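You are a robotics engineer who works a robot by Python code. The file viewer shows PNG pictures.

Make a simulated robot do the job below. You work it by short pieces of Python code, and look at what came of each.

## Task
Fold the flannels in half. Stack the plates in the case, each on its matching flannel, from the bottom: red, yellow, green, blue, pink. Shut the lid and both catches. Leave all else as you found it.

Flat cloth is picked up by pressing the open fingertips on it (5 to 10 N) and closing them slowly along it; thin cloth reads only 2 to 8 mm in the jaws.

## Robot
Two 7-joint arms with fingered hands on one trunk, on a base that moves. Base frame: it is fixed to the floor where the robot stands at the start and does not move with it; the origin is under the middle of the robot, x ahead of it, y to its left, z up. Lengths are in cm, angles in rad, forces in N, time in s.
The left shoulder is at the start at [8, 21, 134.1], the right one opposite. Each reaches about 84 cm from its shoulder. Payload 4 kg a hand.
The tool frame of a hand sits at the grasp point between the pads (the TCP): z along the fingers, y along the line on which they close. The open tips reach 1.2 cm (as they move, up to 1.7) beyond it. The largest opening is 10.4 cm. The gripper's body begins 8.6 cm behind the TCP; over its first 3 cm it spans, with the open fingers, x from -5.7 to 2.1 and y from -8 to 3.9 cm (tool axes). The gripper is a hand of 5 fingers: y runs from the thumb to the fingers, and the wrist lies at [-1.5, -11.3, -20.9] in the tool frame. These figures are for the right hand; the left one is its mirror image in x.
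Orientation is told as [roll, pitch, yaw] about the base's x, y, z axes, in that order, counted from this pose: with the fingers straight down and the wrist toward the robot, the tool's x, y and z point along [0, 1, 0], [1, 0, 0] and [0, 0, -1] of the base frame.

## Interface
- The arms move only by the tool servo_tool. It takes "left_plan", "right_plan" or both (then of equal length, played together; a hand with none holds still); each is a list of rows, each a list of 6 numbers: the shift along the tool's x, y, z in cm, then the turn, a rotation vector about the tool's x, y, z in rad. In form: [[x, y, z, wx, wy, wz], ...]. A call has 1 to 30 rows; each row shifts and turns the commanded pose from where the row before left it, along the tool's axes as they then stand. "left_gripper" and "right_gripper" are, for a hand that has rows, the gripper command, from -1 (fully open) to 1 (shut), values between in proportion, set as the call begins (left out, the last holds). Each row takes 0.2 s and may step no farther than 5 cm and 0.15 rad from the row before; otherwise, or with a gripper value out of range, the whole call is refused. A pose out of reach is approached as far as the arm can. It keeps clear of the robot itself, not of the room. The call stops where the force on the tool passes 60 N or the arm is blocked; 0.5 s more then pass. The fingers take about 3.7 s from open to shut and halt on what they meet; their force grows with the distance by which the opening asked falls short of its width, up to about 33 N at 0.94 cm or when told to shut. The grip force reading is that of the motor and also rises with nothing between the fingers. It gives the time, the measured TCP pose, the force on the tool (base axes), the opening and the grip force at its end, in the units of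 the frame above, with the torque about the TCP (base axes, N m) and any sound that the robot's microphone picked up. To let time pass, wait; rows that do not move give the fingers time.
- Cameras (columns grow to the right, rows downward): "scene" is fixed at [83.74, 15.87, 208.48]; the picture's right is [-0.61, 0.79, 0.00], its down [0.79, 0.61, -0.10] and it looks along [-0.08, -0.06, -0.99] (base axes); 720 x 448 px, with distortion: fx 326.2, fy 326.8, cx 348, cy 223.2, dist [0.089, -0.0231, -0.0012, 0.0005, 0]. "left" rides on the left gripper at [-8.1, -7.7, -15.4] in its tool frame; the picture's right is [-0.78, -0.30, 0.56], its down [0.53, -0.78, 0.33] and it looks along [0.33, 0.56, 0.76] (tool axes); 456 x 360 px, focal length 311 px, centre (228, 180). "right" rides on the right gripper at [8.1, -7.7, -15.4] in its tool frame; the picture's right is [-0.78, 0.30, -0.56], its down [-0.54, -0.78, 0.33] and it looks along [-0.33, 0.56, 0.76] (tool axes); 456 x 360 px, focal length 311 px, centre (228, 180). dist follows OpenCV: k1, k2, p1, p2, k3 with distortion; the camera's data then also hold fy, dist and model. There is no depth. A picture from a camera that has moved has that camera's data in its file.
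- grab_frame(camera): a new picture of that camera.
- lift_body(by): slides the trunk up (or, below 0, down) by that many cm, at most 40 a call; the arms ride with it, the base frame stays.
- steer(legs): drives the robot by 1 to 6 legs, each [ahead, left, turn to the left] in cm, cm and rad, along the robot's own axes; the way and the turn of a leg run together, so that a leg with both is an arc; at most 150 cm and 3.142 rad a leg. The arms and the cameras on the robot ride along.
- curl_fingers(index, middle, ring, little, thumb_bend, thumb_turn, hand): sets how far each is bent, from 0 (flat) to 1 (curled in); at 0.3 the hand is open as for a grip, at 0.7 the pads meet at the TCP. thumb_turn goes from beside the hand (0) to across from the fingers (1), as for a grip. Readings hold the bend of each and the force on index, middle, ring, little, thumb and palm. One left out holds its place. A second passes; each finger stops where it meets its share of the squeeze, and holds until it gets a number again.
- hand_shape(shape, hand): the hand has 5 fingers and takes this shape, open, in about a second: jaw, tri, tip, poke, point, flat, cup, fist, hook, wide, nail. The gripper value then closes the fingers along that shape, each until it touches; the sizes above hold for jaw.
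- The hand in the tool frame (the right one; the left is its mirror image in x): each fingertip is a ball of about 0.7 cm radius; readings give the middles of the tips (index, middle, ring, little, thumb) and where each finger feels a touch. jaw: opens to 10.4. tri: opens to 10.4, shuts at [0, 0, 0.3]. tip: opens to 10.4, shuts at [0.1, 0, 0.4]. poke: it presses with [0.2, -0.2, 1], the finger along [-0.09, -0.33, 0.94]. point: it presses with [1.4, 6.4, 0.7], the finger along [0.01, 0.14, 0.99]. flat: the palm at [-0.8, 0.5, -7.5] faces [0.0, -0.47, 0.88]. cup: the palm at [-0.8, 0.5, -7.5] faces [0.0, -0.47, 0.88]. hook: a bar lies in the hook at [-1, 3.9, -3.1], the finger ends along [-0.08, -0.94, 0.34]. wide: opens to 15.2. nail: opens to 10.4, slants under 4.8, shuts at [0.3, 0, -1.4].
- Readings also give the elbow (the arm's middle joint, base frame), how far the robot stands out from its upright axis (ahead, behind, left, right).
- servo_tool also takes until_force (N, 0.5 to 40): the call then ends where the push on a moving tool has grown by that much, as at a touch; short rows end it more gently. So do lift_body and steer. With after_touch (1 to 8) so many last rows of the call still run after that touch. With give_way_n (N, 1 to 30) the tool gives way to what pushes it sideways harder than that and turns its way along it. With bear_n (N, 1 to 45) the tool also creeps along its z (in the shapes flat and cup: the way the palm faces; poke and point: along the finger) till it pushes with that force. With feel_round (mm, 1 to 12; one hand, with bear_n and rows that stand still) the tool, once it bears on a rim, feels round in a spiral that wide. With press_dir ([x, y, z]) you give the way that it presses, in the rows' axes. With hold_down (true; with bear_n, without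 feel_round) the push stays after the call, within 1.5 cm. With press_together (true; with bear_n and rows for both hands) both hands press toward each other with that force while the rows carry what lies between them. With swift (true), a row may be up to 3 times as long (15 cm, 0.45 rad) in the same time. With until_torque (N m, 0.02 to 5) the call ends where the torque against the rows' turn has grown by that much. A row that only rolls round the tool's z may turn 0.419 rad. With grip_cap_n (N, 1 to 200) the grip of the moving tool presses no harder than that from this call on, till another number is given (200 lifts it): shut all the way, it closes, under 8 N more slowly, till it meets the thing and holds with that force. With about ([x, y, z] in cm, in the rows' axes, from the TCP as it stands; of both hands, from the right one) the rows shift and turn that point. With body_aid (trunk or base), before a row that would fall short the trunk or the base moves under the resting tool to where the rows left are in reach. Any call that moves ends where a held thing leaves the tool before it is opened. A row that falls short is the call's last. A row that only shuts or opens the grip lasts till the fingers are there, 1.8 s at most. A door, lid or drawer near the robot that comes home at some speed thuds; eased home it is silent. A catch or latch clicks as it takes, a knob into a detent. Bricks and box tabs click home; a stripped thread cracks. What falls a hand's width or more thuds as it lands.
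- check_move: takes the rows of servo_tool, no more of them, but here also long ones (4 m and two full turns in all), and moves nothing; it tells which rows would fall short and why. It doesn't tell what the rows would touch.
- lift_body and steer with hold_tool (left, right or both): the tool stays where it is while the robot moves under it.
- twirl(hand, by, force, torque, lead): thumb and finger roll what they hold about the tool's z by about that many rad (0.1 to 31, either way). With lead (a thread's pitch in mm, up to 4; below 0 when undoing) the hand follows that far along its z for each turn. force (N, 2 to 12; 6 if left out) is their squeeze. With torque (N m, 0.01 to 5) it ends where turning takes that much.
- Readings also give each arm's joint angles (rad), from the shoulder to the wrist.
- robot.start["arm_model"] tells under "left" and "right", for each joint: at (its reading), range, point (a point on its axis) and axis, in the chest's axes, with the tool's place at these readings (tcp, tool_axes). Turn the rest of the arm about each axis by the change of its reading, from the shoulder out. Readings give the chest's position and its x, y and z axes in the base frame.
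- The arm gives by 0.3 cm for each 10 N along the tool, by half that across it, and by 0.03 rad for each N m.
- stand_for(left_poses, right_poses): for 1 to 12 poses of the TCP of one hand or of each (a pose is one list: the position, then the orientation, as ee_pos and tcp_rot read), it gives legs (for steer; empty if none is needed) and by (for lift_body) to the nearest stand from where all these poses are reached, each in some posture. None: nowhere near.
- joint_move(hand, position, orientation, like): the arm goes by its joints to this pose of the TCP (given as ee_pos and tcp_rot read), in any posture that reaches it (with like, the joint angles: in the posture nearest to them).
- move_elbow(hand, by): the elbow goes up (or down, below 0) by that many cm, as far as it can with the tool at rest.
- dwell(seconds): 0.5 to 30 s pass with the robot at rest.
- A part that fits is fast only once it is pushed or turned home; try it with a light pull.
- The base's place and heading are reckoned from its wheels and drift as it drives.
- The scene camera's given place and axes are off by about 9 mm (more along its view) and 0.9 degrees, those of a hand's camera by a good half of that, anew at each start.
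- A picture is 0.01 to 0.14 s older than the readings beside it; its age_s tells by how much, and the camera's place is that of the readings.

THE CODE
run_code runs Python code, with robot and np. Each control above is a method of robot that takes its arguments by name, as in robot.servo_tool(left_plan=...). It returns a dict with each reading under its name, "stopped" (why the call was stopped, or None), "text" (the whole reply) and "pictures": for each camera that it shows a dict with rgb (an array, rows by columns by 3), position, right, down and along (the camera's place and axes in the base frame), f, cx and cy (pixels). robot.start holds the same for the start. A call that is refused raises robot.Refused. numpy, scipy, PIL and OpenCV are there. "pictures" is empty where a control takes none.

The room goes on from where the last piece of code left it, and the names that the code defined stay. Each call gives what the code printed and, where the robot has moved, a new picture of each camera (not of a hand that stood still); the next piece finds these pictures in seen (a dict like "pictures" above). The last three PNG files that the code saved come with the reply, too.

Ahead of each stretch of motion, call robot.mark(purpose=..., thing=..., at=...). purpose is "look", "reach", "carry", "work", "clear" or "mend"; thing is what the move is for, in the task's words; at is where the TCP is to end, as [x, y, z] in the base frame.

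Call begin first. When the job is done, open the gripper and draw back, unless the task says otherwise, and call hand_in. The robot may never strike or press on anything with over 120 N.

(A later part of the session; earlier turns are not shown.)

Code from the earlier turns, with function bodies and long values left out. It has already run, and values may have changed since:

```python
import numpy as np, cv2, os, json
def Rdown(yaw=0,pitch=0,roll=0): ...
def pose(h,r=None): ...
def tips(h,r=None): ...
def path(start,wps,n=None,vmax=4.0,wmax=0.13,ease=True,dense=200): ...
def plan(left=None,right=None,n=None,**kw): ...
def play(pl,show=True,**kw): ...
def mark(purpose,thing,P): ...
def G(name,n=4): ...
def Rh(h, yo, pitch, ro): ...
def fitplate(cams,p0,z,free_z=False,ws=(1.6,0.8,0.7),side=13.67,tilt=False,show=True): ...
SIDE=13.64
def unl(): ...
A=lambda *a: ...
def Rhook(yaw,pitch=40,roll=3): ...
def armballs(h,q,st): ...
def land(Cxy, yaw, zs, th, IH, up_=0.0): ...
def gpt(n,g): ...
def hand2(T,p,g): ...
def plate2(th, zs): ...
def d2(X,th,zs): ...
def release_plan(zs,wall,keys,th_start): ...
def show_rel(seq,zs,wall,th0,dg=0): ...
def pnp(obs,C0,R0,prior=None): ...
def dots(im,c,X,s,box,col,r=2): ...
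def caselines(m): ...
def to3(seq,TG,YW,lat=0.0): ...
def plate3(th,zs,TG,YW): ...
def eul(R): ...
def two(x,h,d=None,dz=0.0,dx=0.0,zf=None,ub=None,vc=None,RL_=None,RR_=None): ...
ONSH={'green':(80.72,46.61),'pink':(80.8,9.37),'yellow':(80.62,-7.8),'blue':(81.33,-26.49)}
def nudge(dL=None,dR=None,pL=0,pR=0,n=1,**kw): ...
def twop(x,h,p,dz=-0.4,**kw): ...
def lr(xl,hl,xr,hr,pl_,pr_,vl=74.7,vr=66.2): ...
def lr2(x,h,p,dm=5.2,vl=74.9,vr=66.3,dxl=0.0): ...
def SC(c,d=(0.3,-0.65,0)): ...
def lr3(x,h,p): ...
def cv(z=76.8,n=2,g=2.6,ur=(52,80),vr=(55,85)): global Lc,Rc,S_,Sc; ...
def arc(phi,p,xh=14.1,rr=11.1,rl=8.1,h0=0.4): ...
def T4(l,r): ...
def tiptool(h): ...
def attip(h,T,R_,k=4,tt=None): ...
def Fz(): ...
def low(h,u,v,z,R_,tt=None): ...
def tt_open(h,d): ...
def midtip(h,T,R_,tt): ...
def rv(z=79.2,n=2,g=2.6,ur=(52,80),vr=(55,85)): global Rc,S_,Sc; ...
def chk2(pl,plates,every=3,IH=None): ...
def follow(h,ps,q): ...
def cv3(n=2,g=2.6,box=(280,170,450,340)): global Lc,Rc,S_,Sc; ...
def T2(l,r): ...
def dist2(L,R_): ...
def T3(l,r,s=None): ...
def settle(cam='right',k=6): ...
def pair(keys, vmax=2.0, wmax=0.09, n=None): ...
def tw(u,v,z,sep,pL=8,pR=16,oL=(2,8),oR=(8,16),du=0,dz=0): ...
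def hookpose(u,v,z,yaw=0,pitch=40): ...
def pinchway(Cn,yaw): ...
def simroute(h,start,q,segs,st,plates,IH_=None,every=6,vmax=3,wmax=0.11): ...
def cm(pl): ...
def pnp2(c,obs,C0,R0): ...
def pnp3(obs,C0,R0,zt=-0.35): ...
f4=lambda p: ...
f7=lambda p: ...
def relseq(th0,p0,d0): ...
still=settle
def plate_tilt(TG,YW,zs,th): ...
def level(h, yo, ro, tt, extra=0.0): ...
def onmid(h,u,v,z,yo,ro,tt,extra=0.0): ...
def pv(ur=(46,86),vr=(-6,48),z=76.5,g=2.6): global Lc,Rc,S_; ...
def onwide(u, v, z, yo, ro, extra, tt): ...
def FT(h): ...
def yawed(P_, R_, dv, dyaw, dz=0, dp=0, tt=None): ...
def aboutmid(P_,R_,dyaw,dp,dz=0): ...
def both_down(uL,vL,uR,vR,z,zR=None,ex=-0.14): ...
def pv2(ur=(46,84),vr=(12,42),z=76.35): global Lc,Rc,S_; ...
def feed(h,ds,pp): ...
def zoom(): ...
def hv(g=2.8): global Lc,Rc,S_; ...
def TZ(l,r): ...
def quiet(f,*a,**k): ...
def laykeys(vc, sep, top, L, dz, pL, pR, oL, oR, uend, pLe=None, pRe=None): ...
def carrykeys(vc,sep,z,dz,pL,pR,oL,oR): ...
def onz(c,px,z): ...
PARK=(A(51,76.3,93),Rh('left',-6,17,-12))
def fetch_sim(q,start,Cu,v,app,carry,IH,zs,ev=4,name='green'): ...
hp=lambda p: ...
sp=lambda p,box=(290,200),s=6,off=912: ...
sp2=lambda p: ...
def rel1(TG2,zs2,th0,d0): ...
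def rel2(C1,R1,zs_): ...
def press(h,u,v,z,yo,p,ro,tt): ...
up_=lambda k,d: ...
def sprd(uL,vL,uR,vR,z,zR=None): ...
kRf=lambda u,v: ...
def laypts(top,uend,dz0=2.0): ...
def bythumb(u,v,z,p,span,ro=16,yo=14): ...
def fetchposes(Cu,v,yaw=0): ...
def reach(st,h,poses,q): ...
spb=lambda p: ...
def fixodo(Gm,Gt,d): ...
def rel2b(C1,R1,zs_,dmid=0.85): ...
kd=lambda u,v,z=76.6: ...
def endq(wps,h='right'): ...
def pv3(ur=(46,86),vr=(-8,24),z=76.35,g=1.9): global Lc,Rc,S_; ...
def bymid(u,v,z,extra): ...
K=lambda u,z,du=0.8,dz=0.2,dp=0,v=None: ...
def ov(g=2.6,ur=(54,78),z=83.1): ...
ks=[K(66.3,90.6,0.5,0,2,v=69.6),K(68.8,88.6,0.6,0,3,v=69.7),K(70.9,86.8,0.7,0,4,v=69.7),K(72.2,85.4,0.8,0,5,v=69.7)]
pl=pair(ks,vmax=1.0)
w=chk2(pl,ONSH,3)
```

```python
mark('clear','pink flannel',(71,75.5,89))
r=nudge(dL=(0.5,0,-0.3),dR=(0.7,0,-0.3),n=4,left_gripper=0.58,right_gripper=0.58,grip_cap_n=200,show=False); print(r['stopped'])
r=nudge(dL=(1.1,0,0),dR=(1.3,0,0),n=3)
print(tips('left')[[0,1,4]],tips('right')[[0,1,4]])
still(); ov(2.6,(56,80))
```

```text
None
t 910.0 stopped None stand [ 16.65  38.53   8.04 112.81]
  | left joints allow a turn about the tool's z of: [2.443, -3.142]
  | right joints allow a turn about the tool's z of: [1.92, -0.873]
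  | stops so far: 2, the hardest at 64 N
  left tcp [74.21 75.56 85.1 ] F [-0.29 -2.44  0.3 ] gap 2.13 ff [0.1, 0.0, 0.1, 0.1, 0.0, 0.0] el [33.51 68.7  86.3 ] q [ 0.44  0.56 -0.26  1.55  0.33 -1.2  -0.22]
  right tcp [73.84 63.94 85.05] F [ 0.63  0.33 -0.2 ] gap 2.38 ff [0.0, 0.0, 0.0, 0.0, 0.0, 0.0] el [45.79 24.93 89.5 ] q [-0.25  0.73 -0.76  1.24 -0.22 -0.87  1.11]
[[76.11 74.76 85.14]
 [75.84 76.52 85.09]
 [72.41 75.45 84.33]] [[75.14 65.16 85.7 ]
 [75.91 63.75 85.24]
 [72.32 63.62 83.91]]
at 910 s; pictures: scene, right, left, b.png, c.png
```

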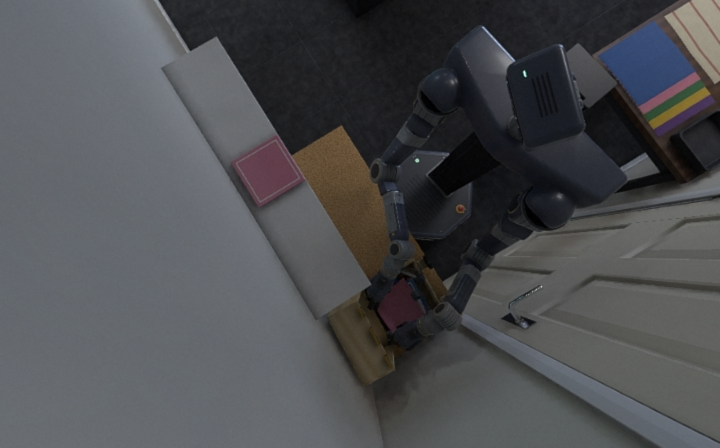

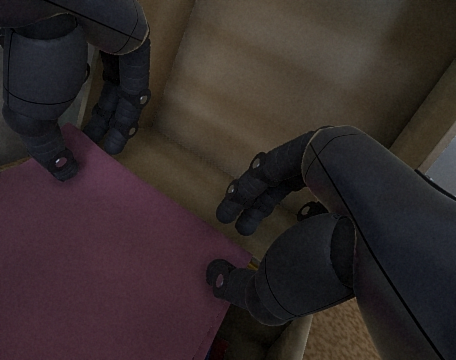

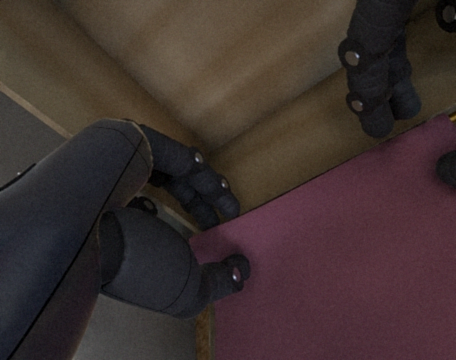

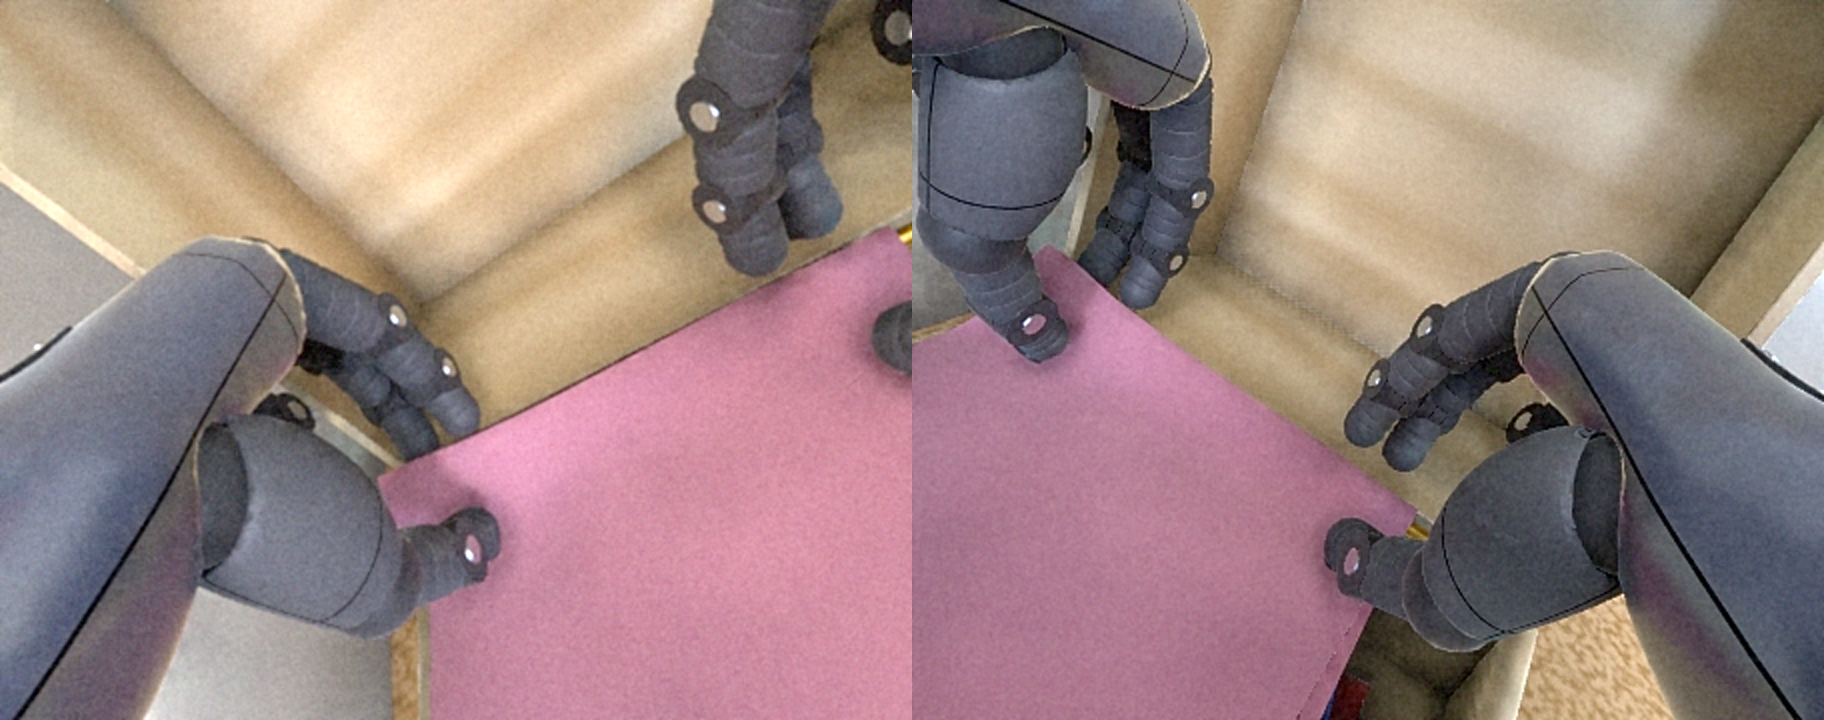

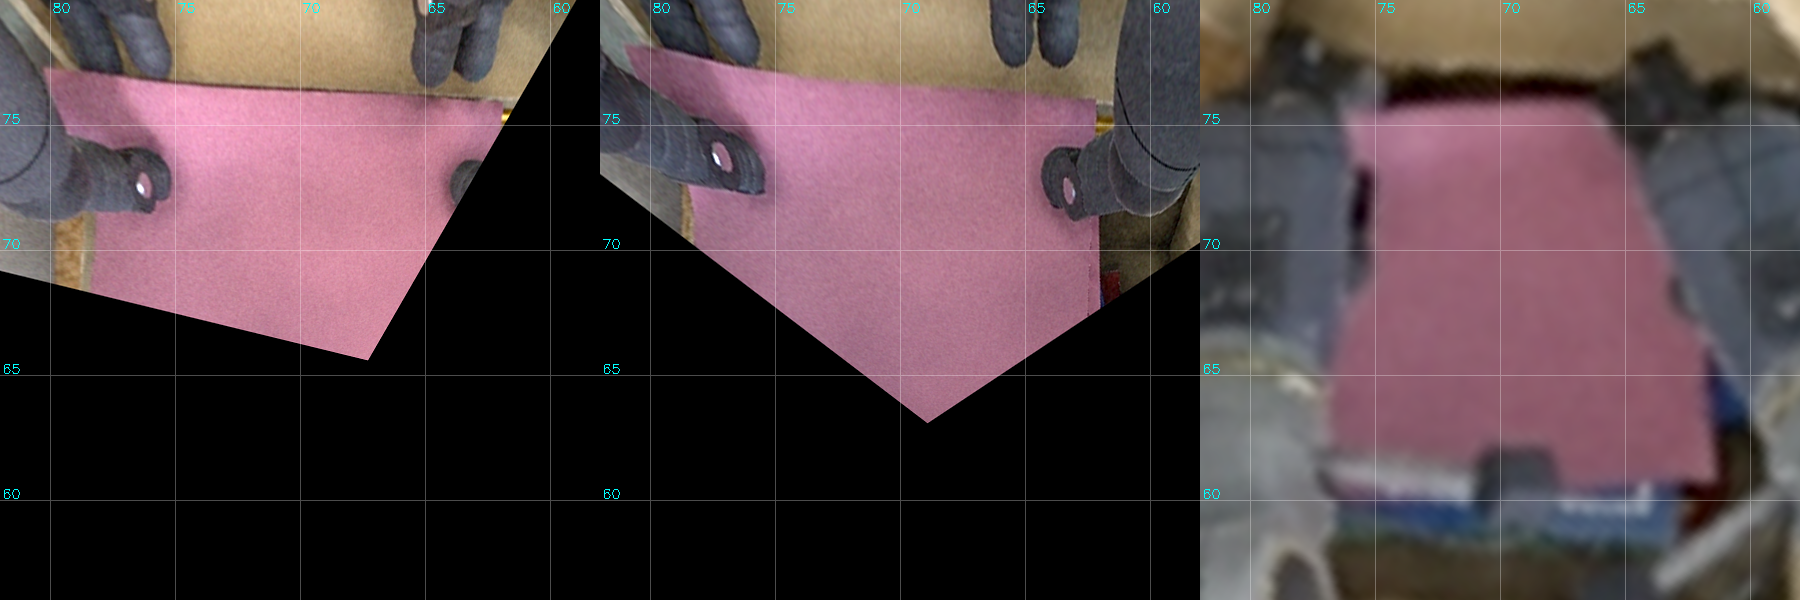

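```python
PL,RL=pose('left'); PR,RR=pose('right')
tL=tips('left')[4]; tR=tips('right')[4]
kL=(PL+A(64.0,75.4,85.3)-tL,RL); kR=(PR+A(63.6,63.9,85.3)-tR,RR)
pl=plan(left=[(PL+A(0.2,0,1.6),RL),(PL+A(-0.3,0,2.9),RL),(PL+A(-4.5,0,2.8),RL),kL],right=[(PR+A(0.2,0,1.6),RR),(PR+A(-0.3,0,2.9),RR),(PR+A(-4.5,0,2.9),RR),kR],vmax=1.4)
print(len(pl['left']),cm(pl)[0]); w=chk2(pl,ONSH,4); print(w)
```

```text
11 every row is in reach
 0  l [74.3 75.6 85.5] q[ 0.4  0.6 -0.3  1.5  0.3 -1.2 -0.2] -0.6 lidlo#7 r [74.  63.9 85.5] q[-0.3  0.8 -0.7  1.2 -0.2 -0.9  1.1] -0.4 lidlo#8 | apart 1.2
 1  l [74.4 75.6 86.5] q[ 0.4  0.6 -0.3  1.5  0.3 -1.2 -0.2] -0.7 lidlo#7 r [74.  63.9 86.4] q[-0.3  0.8 -0.7  1.2 -0.2 -0.9  1.1] -0.5 lidlo#8 | apart 1.2
 2  l [74.2 75.6 87.7] q[ 0.4  0.6 -0.3  1.5  0.3 -1.3 -0.2] -0.5 lidlo#7 r [73.8 63.9 87.7] q[-0.3  0.8 -0.7  1.2 -0.2 -0.9  1.1] -0.3 lidlo#8 | apart 1.2
 3  l [73.1 75.6 88. ] q[ 0.4  0.6 -0.2  1.6  0.3 -1.3 -0.2] 0.6 lidlo#7 r [72.6 63.9 87.9] q[-0.3  0.8 -0.7  1.3 -0.2 -0.9  1.1] 0.9 lidlo#8 | apart 1.2
 4  l [71.8 75.6 88. ] q[ 0.5  0.6 -0.2  1.6  0.3 -1.3 -0.2] 1.9 lidlo#7 r [71.3 63.9 87.9] q[-0.3  0.7 -0.8  1.3 -0.2 -1.   1.1] 2.2 lidlo#8 | apart 1.2
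 5  l [70.5 75.6 87.9] q[ 0.5  0.5 -0.2  1.7  0.3 -1.3 -0.2] 3.2 lidlo#7 r [70.1 63.9 87.9] q[-0.3  0.7 -0.8  1.4 -0.2 -1.   1.1] 3.5 lidlo#8 | apart 1.2
 6  l [69.3 75.6 87.9] q[ 0.5  0.5 -0.2  1.7  0.3 -1.3 -0.2] 4.4 lidlo#7 r [68.8 63.9 87.9] q[-0.3  0.7 -0.8  1.4 -0.2 -1.   1.1] 4.7 lidlo#8 | apart 1.2
 7  l [68.1 75.5 87.5] q[ 0.5  0.5 -0.2  1.8  0.4 -1.4 -0.2] 5.6 arch#2 r [67.5 64.  87.6] q[-0.3  0.7 -0.8  1.4 -0.3 -1.   1.1] 6.0 cR#11 | apart 1.2
 8  l [66.9 75.5 86.9] q[ 0.5  0.4 -0.2  1.8  0.4 -1.3 -0.3] 5.3 lever#24 r [66.4 64.1 87.1] q[-0.3  0.7 -0.8  1.5 -0.3 -1.1  1.2] 5.7 cR#11 | apart 1.2
 9  l [66.2 75.5 86.3] q[ 0.5  0.4 -0.2  1.8  0.4 -1.3 -0.3] 4.9 cL#8 r [65.5 64.2 86.7] q[-0.3  0.6 -0.8  1.5 -0.3 -1.1  1.2] 5.4 cR#11 | apart 1.2
10  l [65.8 75.5 86.1] q[ 0.5  0.4 -0.2  1.8  0.4 -1.3 -0.3] 4.7 cL#8 r [65.1 64.2 86.4] q[-0.3  0.6 -0.8  1.5 -0.3 -1.1  1.2] 5.3 cR#11 | apart 1.1
-0.7088962068964406
at 910 s; pictures: scene
```

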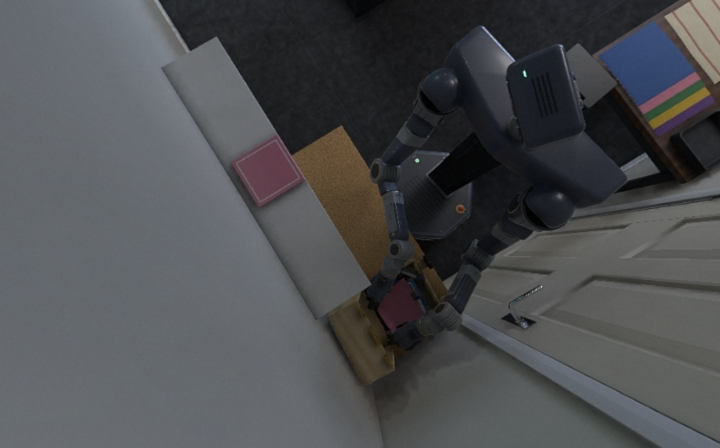

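```python
kR=(PR+A(63.6,63.6,85.3)-tR,RR)
pl=plan(left=[(PL+A(0.0,0,1.6),RL),(PL+A(-0.4,0,2.9),RL),(PL+A(-4.5,0,2.8),RL),kL],right=[(PR+A(0.0,0,1.6),RR),(PR+A(-0.4,0,2.9),RR),(PR+A(-4.5,0,2.9),RR),kR],vmax=1.3)
mark('reach','pink flannel',kL[0])
r=play(pl); still(); ov(2.6,(56,80),83.2)
print(tips('left')[[0,1,4]],tips('right')[[0,1,4]])
```

```text
t 912.7 stopped None stand [ 16.65  38.53   8.04 112.89]
  | left joints allow a turn about the tool's z of: [3.316, -2.094]
  | right joints allow a turn about the tool's z of: [2.443, -1.222]
  | stops so far: 2, the hardest at 64 N
  left tcp [65.71 75.54 86.11] F [ 0.27 -2.24  1.6 ] gap 2.13 ff [0.0, 0.0, 0.0, 0.0, 0.1, 0.0] el [28.31 66.33 84.11] q [ 0.54  0.36 -0.22  1.87  0.37 -1.35 -0.3 ]
  right tcp [65.07 63.88 86.47] F [1.99 0.08 0.2 ] gap 2.38 ff [0.1, 0.0, 0.0, 0.0, 0.0, 0.0] el [42.71 24.32 87.4 ] q [-0.29  0.6  -0.81  1.51 -0.35 -1.09  1.18]
[[67.61 74.73 86.16]
 [67.34 76.49 86.11]
 [63.91 75.42 85.33]] [[66.37 65.11 87.12]
 [67.14 63.7  86.66]
 [63.55 63.57 85.33]]
at 913 s; pictures: scene, right, left, b.png, c.png
```

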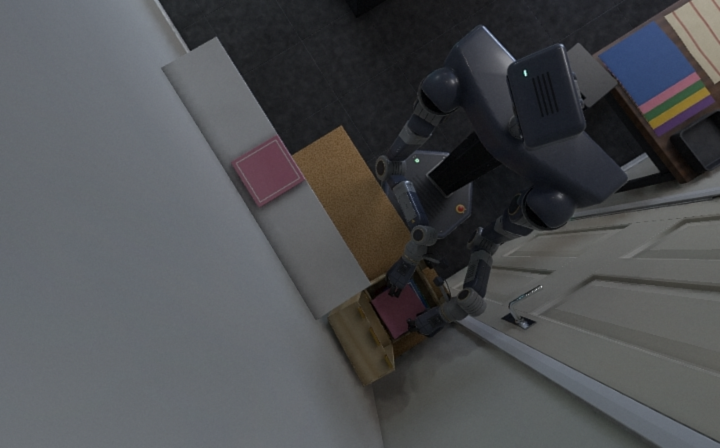

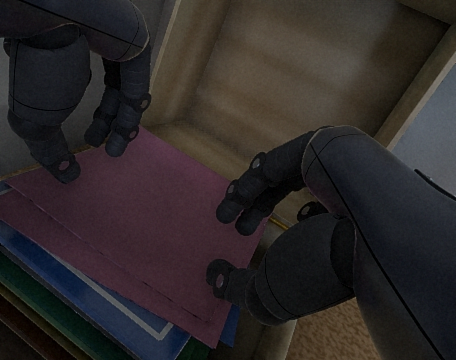

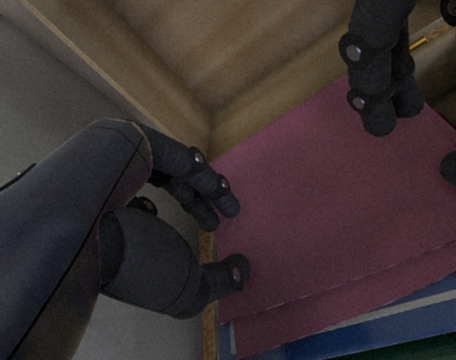

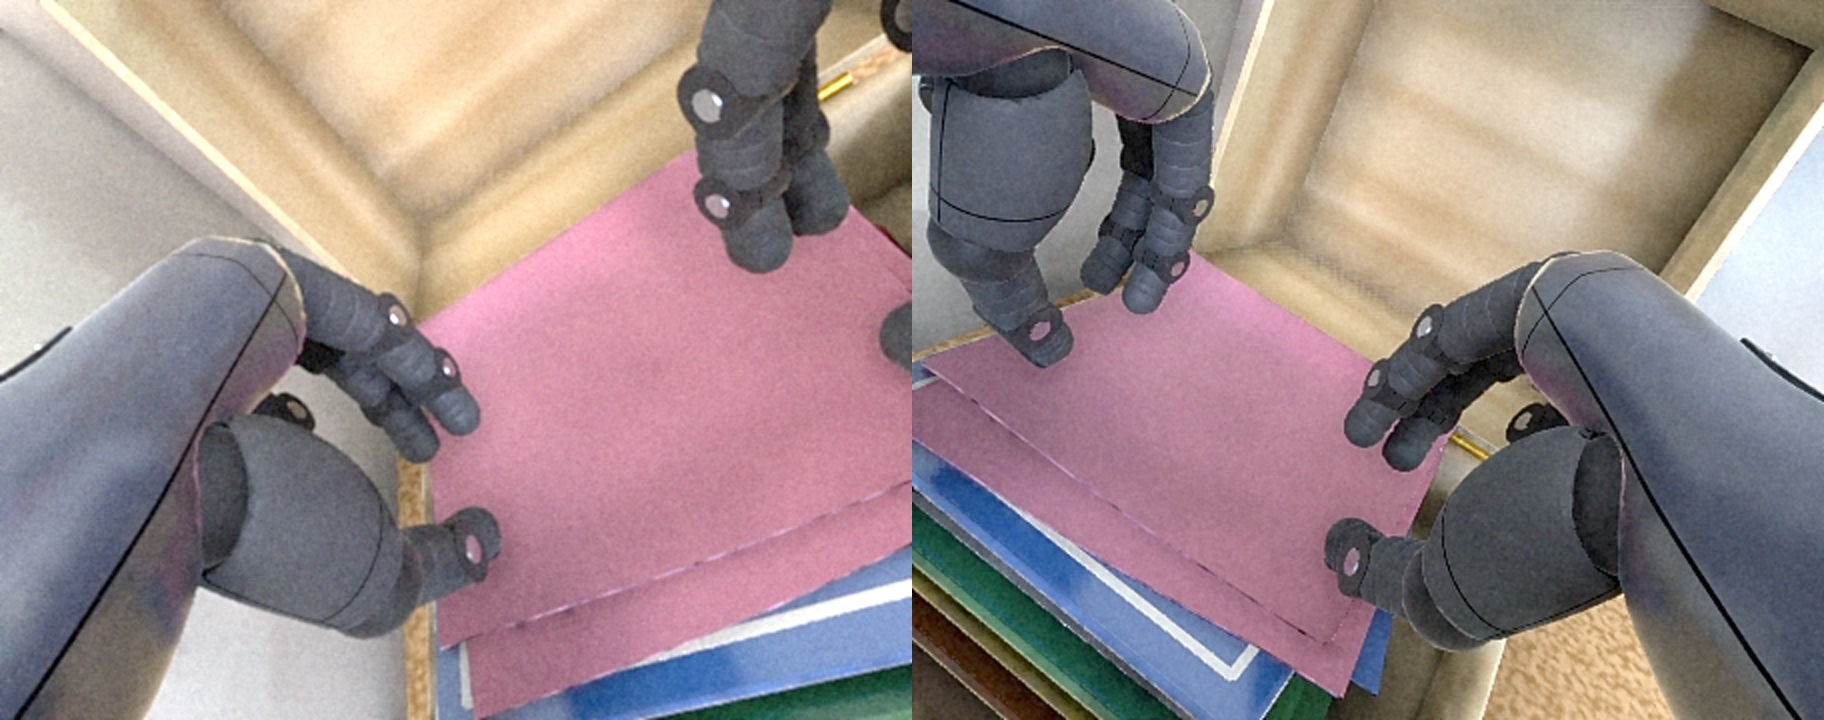

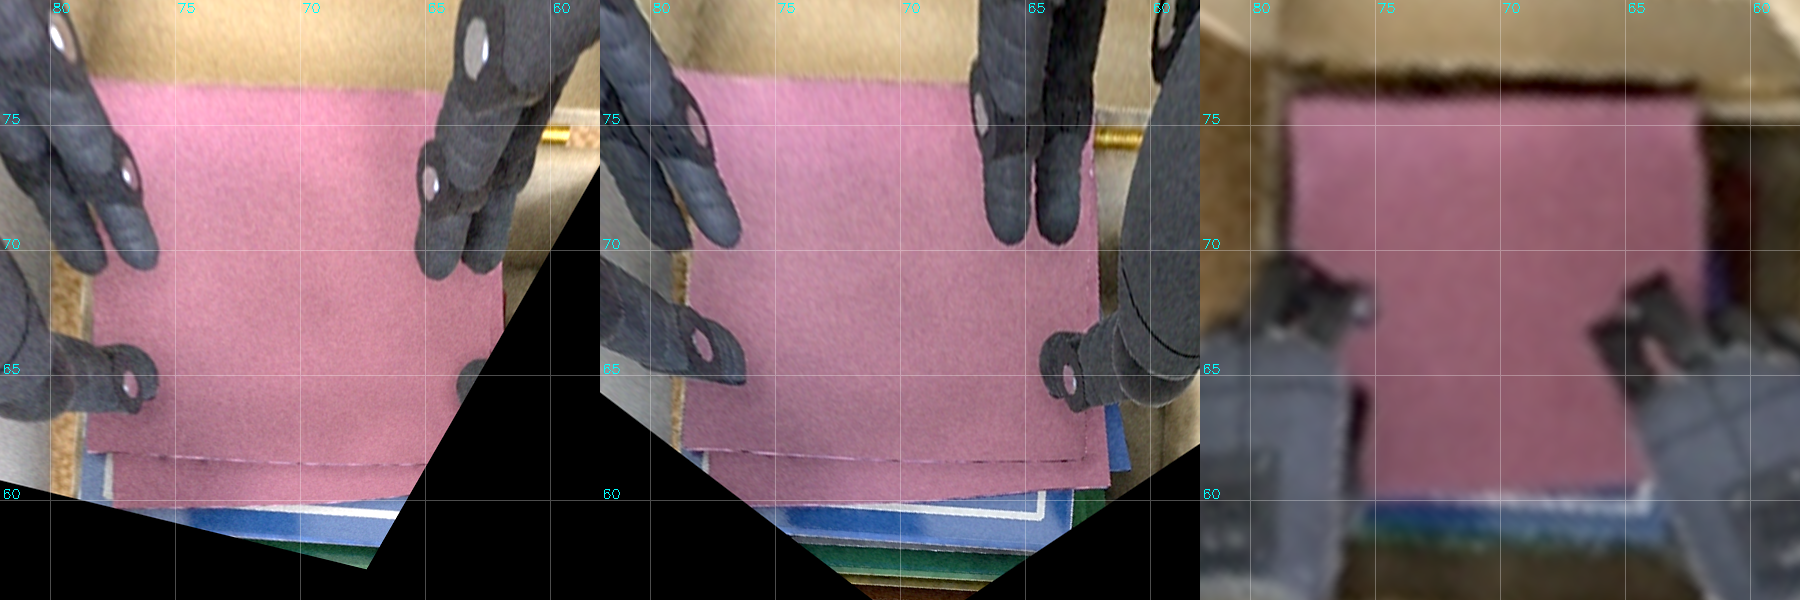

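```python
F0L=FT('left').copy(); F0R=FT('right').copy()
r=nudge(dL=(0,0,-1.38),dR=(0,0.2,-1.42),n=4)
print(tips('left')[4],tips('right')[4],FT('left')-F0L,FT('right')-F0R)
```

```text
t 913.8 stopped None stand [ 16.65  38.53   8.04 112.9 ]
  | left joints allow a turn about the tool's z of: [3.316, -2.094]
  | right joints allow a turn about the tool's z of: [2.443, -1.222]
  | stops so far: 2, the hardest at 64 N
  left tcp [65.7  75.54 84.81] F [ 0.3  -2.33  2.6 ] gap 2.13 ff [0.0, 0.1, 0.0, 0.0, 0.0, 0.0] el [27.67 65.77 83.9 ] q [ 0.54  0.33 -0.22  1.85  0.37 -1.31 -0.33]
  right tcp [65.07 64.02 85.07] F [0.75 0.59 0.8 ] gap 2.38 ff [0.0, 0.1, 0.0, 0.0, 0.0, 0.1] el [42.24 24.14 87.1 ] q [-0.3   0.58 -0.82  1.48 -0.38 -1.05  1.2 ]
[64.05 75.48 84.05] [63.55 63.71 83.93] [ 0.03 -0.09  1.   -0.18 -0.07 -0.04] [-1.24  0.51  0.6  -0.13 -0.14 -0.08]
at 914 s; pictures: scene, right, left
```

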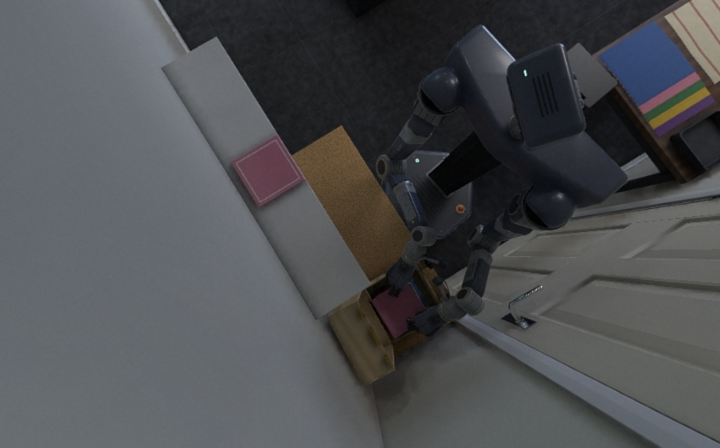

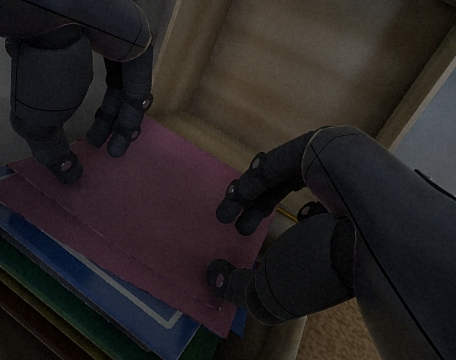

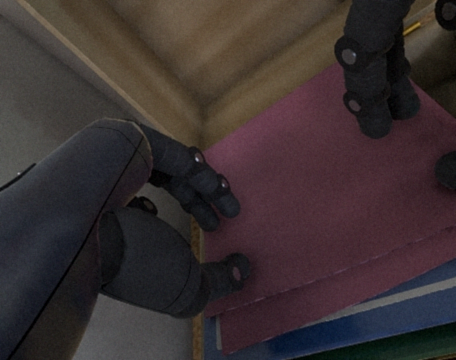

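```python
mark('work','pink flannel',pose('left')[0]+A(-1.6,0,0))
r=nudge(dL=(0,0,-0.08),dR=(0,0,-0.2),n=1,show=False)
print(tips('left')[4],tips('right')[4],FT('left')-F0L,FT('right')-F0R)
r=nudge(dL=(-0.9,0,0),dR=(-1.0,0,0),n=3)
print(tips('left')[4],tips('right')[4],FT('left')-F0L,FT('right')-F0R)
ov(2.6,(56,80),83.2)
```

```text
[64.07 75.47 84.  ] [63.48 63.75 83.89] [ 0.11 -0.6   2.1  -0.14 -0.03  0.  ] [-1.33  0.16  2.   -0.27 -0.12 -0.09]
t 915.8 stopped None stand [ 16.65  38.53   8.04 112.9 ]
  | left joints allow a turn about the tool's z of: [3.316, -2.094]
  | right joints allow a turn about the tool's z of: [2.443, -1.222]
  | stops so far: 2, the hardest at 64 N
  left tcp [64.83 75.54 84.73] F [ 1.89 -3.79  4.  ] gap 2.15 ff [0.1, 0.0, 0.0, 0.0, 0.0, 0.2] el [27.14 65.47 83.7 ] q [ 0.56  0.3  -0.21  1.88  0.38 -1.32 -0.34]
  right tcp [64.03 64.03 84.88] F [1.42 1.36 0.7 ] gap 2.36 ff [0.0, 0.0, 0.0, 0.0, 0.0, 0.1] el [41.74 24.06 86.8 ] q [-0.31  0.56 -0.82  1.5  -0.4  -1.07  1.22]
[63.06 75.45 83.99] [62.49 63.72 83.84] [ 1.62 -1.55  2.4  -0.04 -0.    0.09] [-0.57  1.28  0.5   0.03 -0.04 -0.23]
at 916 s; pictures: scene, right, left, b.png, c.png
```

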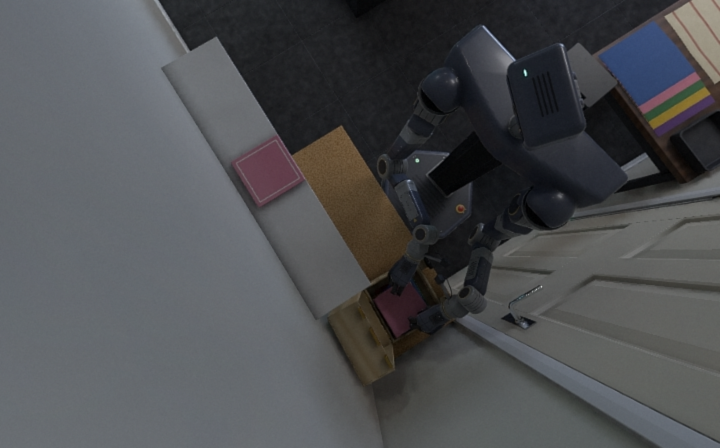

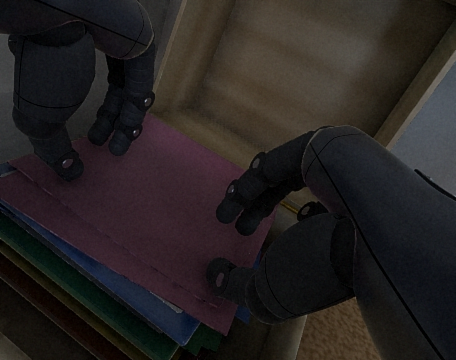

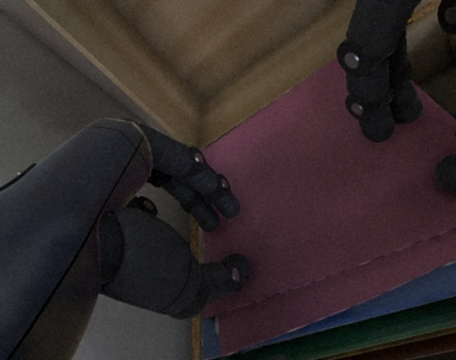

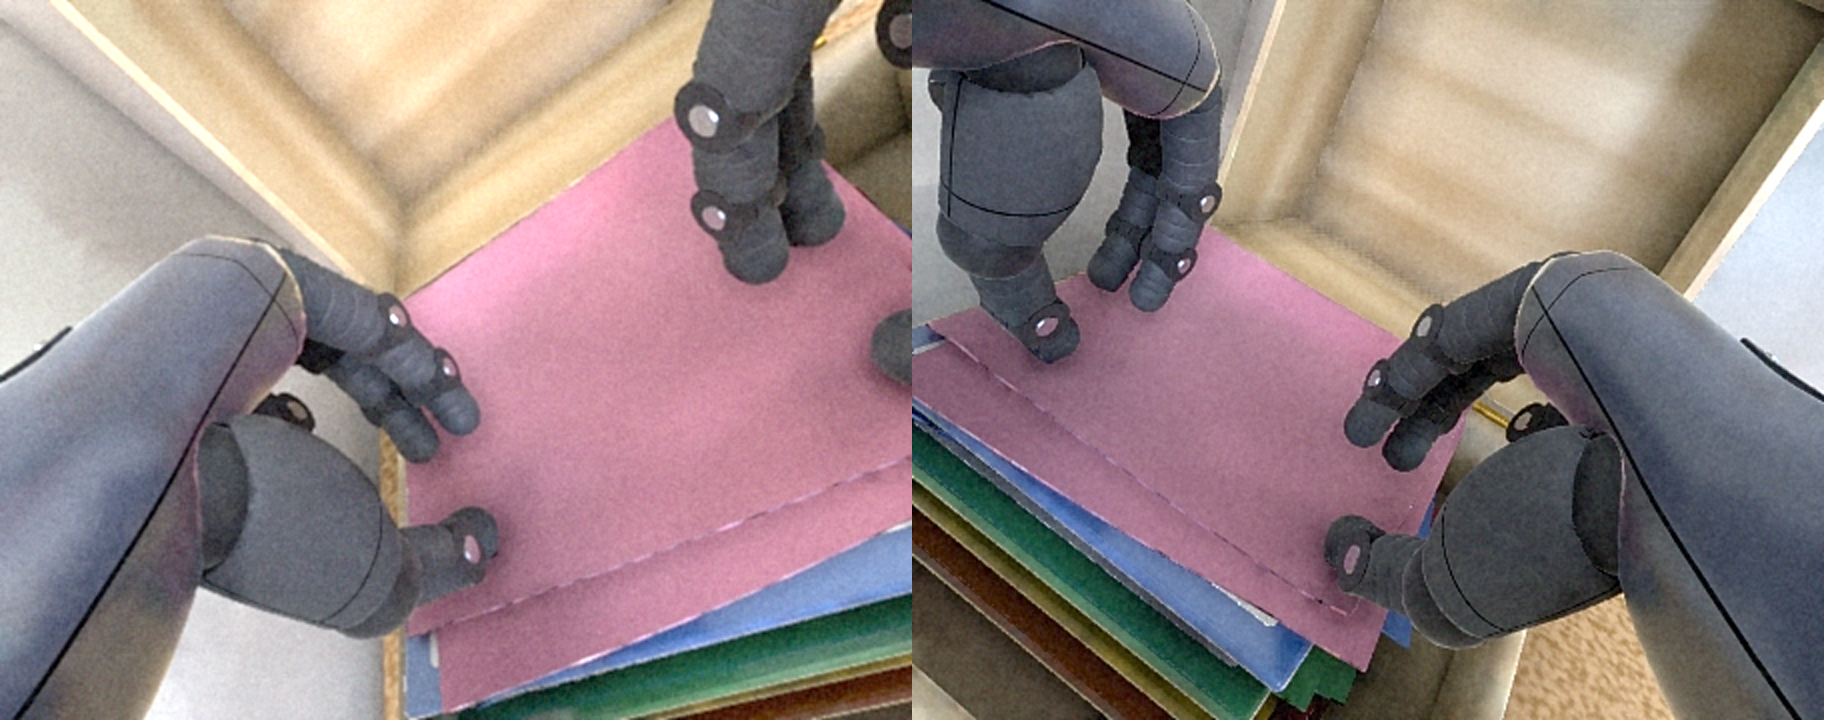

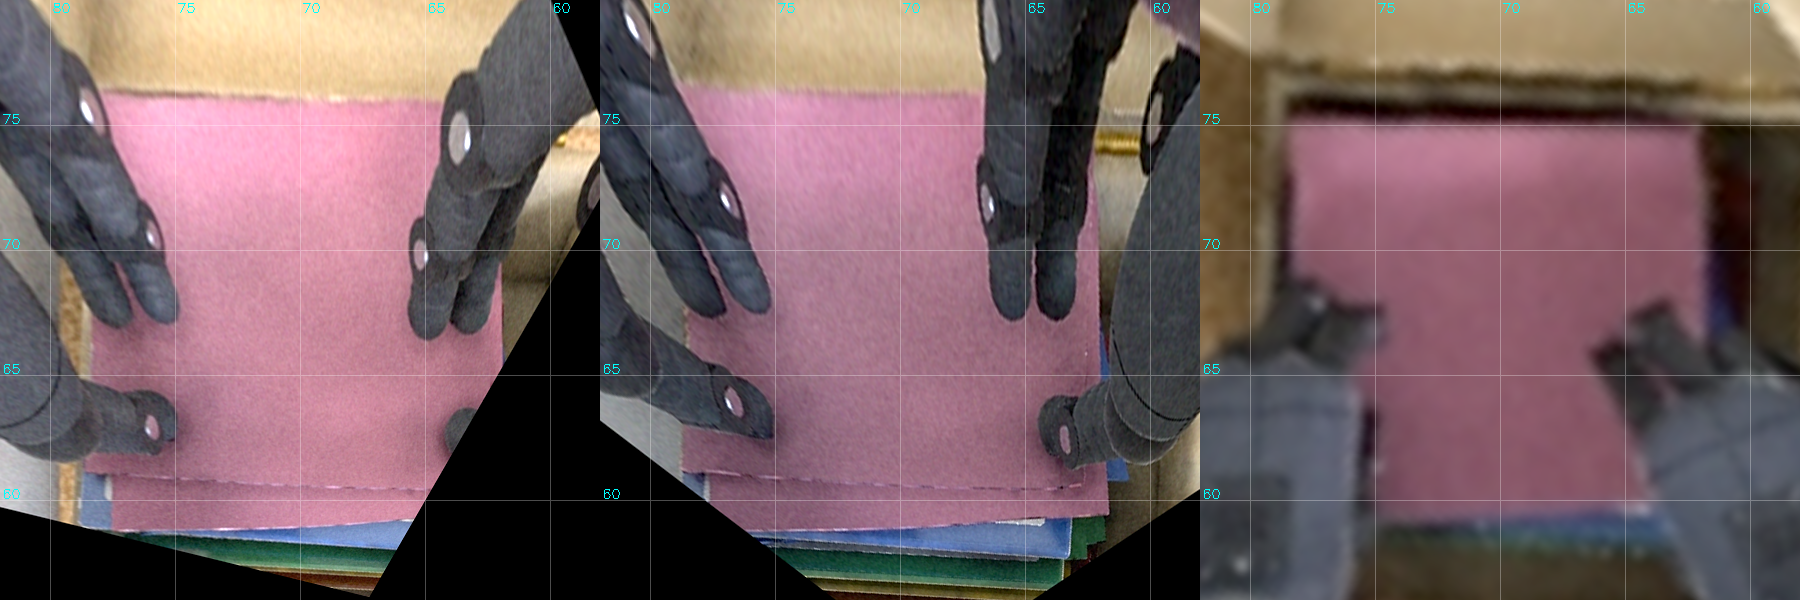

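```python
r=nudge(dL=(-0.7,0,0),dR=(-0.8,0,0),n=2,show=False)
mark('clear','pink flannel',pose('left')[0]+A(0,0,4))
PL,RL=pose('left'); PR,RR=pose('right')
pl=plan(left=[(PL+A(0,0,1.5),RL),(PL+A(-0.3,0.3,4.5),RL)],right=[(PR+A(0,0,1.5),RR),(PR+A(0.6,-1.2,4.5),RR)],vmax=1.3)
r=play(pl); ov(2.6,(56,80),83.2)
print(pose('left')[0],PARK[0],np.round(eul(PARK[1]),1))
```

```text
t 918.4 stopped None stand [ 16.65  38.53   8.04 112.89]
  | left joints allow a turn about the tool's z of: [3.316, -1.92]
  | right joints allow a turn about the tool's z of: [2.443, -4.014]
  | stops so far: 2, the hardest at 64 N
  left tcp [63.82 75.82 89.15] F [ 1.37 -2.06 -1.2 ] gap 1.96 ff [0.0, 0.0, 0.0, 0.1, 0.0, 0.0] el [29.17 67.19 84.5 ] q [ 0.56  0.4  -0.19  1.95  0.4  -1.48 -0.29]
  right tcp [63.87 62.88 89.34] F [0.49 0.71 0.2 ] gap 2.17 ff [0.1, 0.1, 0.0, 0.0, 0.0, 0.0] el [42.83 24.58 87.5 ] q [-0.3   0.61 -0.79  1.61 -0.32 -1.19  1.12]
[63.82 75.82 89.15] [51.  76.3 93. ] [  6 -17  12]
at 918 s; pictures: scene, right, left, b.png, c.png
```

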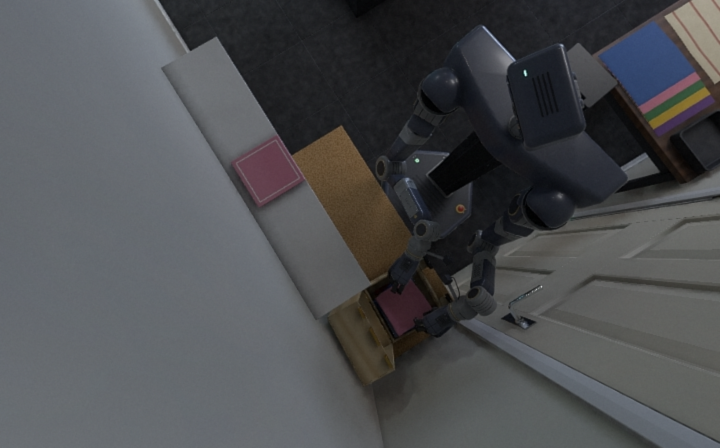

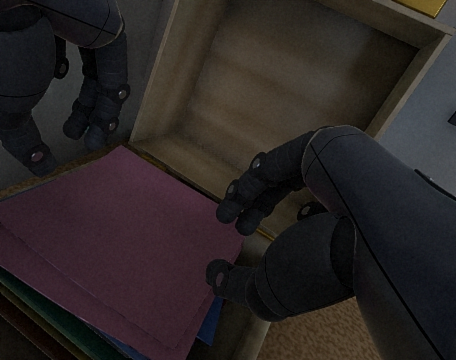

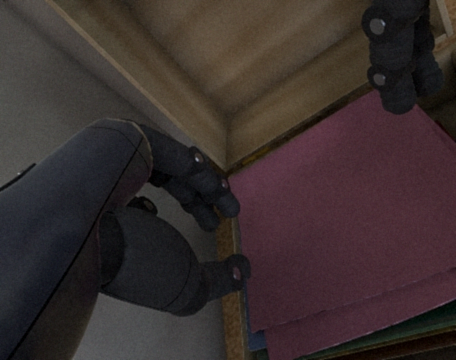

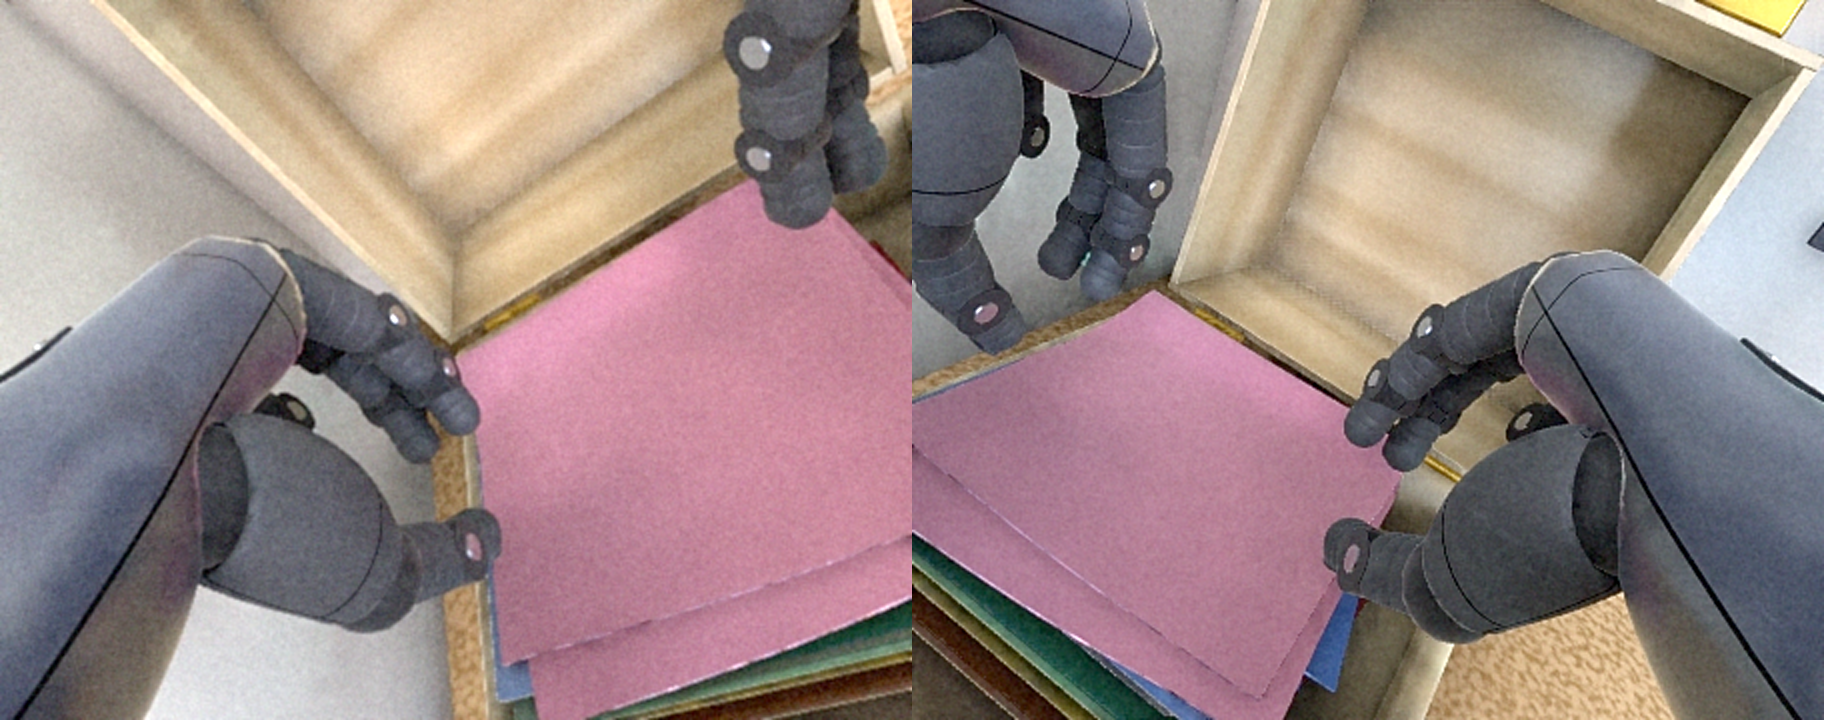

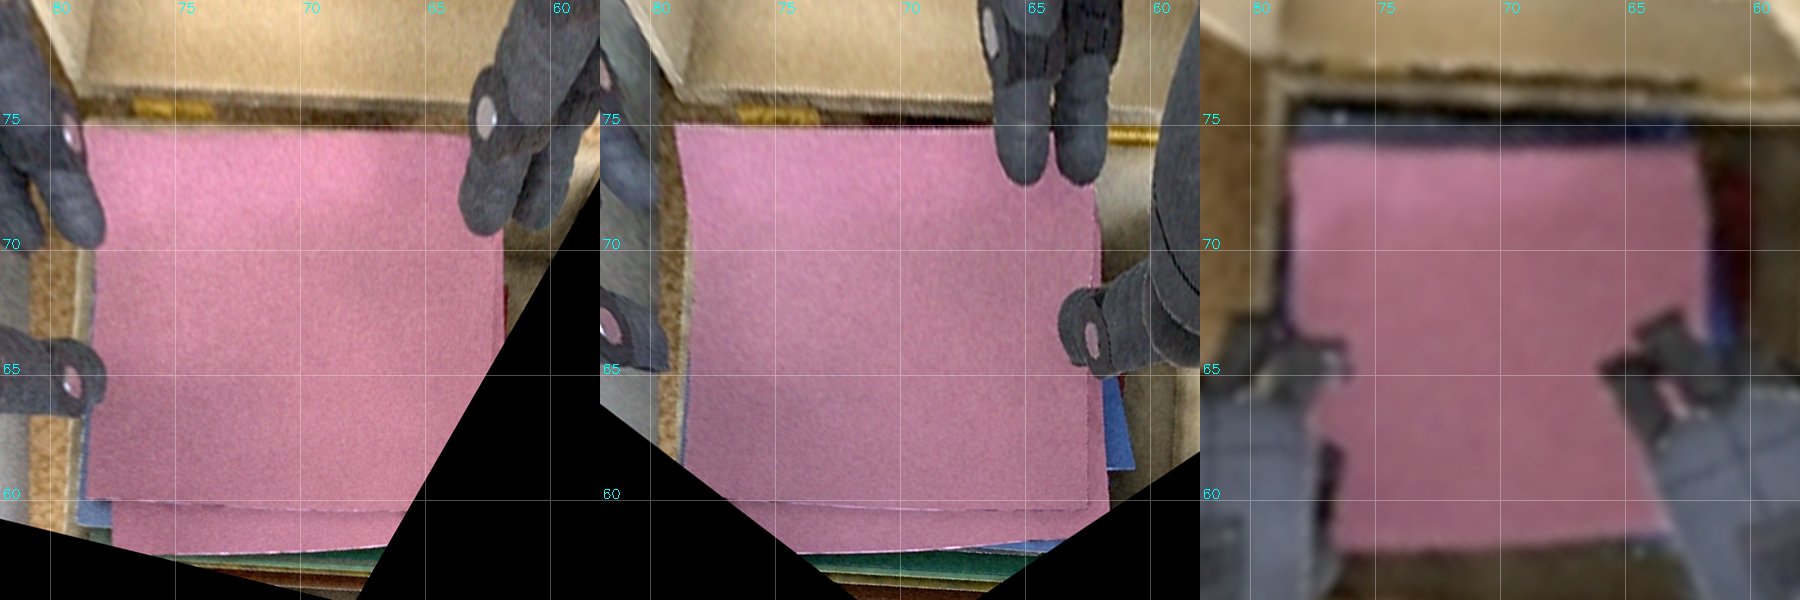

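```python
S_=G('scene',4); xs=fitplate([S_],(80.8,9.4,0),112.2,side=SIDE)
v=xs[1]
Lk=[(A(62,76.3,91),Rh('left',-4,15,-3)),(A(57,76.3,92.5),Rh('left',-5,16,-7)),PARK]
Rk=[(A(64.5,56,92),Rh('right',13,30,13)),(A(64.8,42,96.5),Rdown(6,38,5)),(A(66,22,103),Rdown(1,43,2)),(A(66.3,v+1.5,111),Rhook(0,46)),(A(66.5,v,116),Rhook(0,46))]
pr=path(pose('right'),Rk,None,vmax=3.0); n=len(pr)
pll=path(pose('left'),Lk,14,vmax=2.0); pll=[pose('left')]*2+pll; pll+= [pll[-1]]*(n-len(pll))
pl={'left':pll,'right':pr}
print(n,cm(pl)[0]); w=chk2(pl,ONSH,3); print(w)
```

```text
plate u 80.73 v 9.38 yaw -0.09 z 112.20 tilt 0.0 0.0 n/side [14 19 14 16] med res 0.014
23 every row is in reach
 0  l [63.8 75.8 89.1] q[ 0.6  0.4 -0.2  1.9  0.4 -1.5 -0.3] 3.5 lever#24 r [64.  61.9 89.7] q[-0.3  0.6 -0.8  1.6 -0.3 -1.2  1.1] 6.7 cR#11 | apart 2.4
 3  l [63.1 76.1 90.1] q[ 0.6  0.4 -0.2  2.   0.4 -1.5 -0.3] 3.1 lever#2 r [64.6 54.4 92.6] q[-0.1  0.5 -0.8  1.8 -0.4 -1.3  0.9] 7.4 table#18 | apart 7.3
 6  l [60.1 76.3 91.8] q[ 0.6  0.4 -0.2  2.1  0.4 -1.6 -0.3] 2.8 lever#2 r [64.7 46.  95.2] q[ 0.   0.4 -0.8  2.1 -0.6 -1.3  0.8] 8.9 table#18 | apart 11.9
 9  l [56.8 76.3 92.5] q[ 0.6  0.3 -0.2  2.2  0.3 -1.6 -0.3] 3.6 lever#2 r [65.  37.6 97.8] q[ 0.2  0.2 -0.8  2.3 -0.5 -1.3  0.6] 8.2 shelf#6 | apart 17.8
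12  l [53.4 76.3 92.9] q[ 0.7  0.2 -0.2  2.3  0.3 -1.6 -0.4] 3.9 lever#3 r [ 65.6  29.1 100.3] q[ 0.4  0.2 -0.7  2.4 -0.3 -1.2  0.3] 7.0 shelf#6 | apart 25.0
15  l [51.  76.3 93. ] q[ 0.7  0.2 -0.1  2.4  0.3 -1.6 -0.4] 3.6 lever#4 r [ 66.   20.9 103.5] q[ 0.7  0.2 -0.5  2.5  0.1 -1.3  0.1] 5.6 shelf#8 | apart 32.0
18  l [51.  76.3 93. ] q[ 0.7  0.2 -0.1  2.4  0.3 -1.6 -0.4] 3.6 lever#4 r [ 66.2  13.4 108.1] q[ 0.9  0.5 -0.3  2.4  0.5 -1.4  0. ] 3.6 shelf#8 | apart 32.0
21  l [51.  76.3 93. ] q[ 0.7  0.2 -0.1  2.4  0.3 -1.6 -0.4] 3.6 lever#4 r [ 66.5   9.5 115. ] q[ 0.9  0.8 -0.2  2.3  0.7 -1.6  0.1] 4.9 pink#8 | apart 32.0
22  l [51.  76.3 93. ] q[ 0.7  0.2 -0.1  2.4  0.3 -1.6 -0.4] 3.6 lever#4 r [ 66.5   9.4 116. ] q[ 0.9  0.9 -0.2  2.3  0.7 -1.6  0.2] 5.6 pink#8 | apart 32.0
2.3974883949029255
at 918 s; pictures: scene
```

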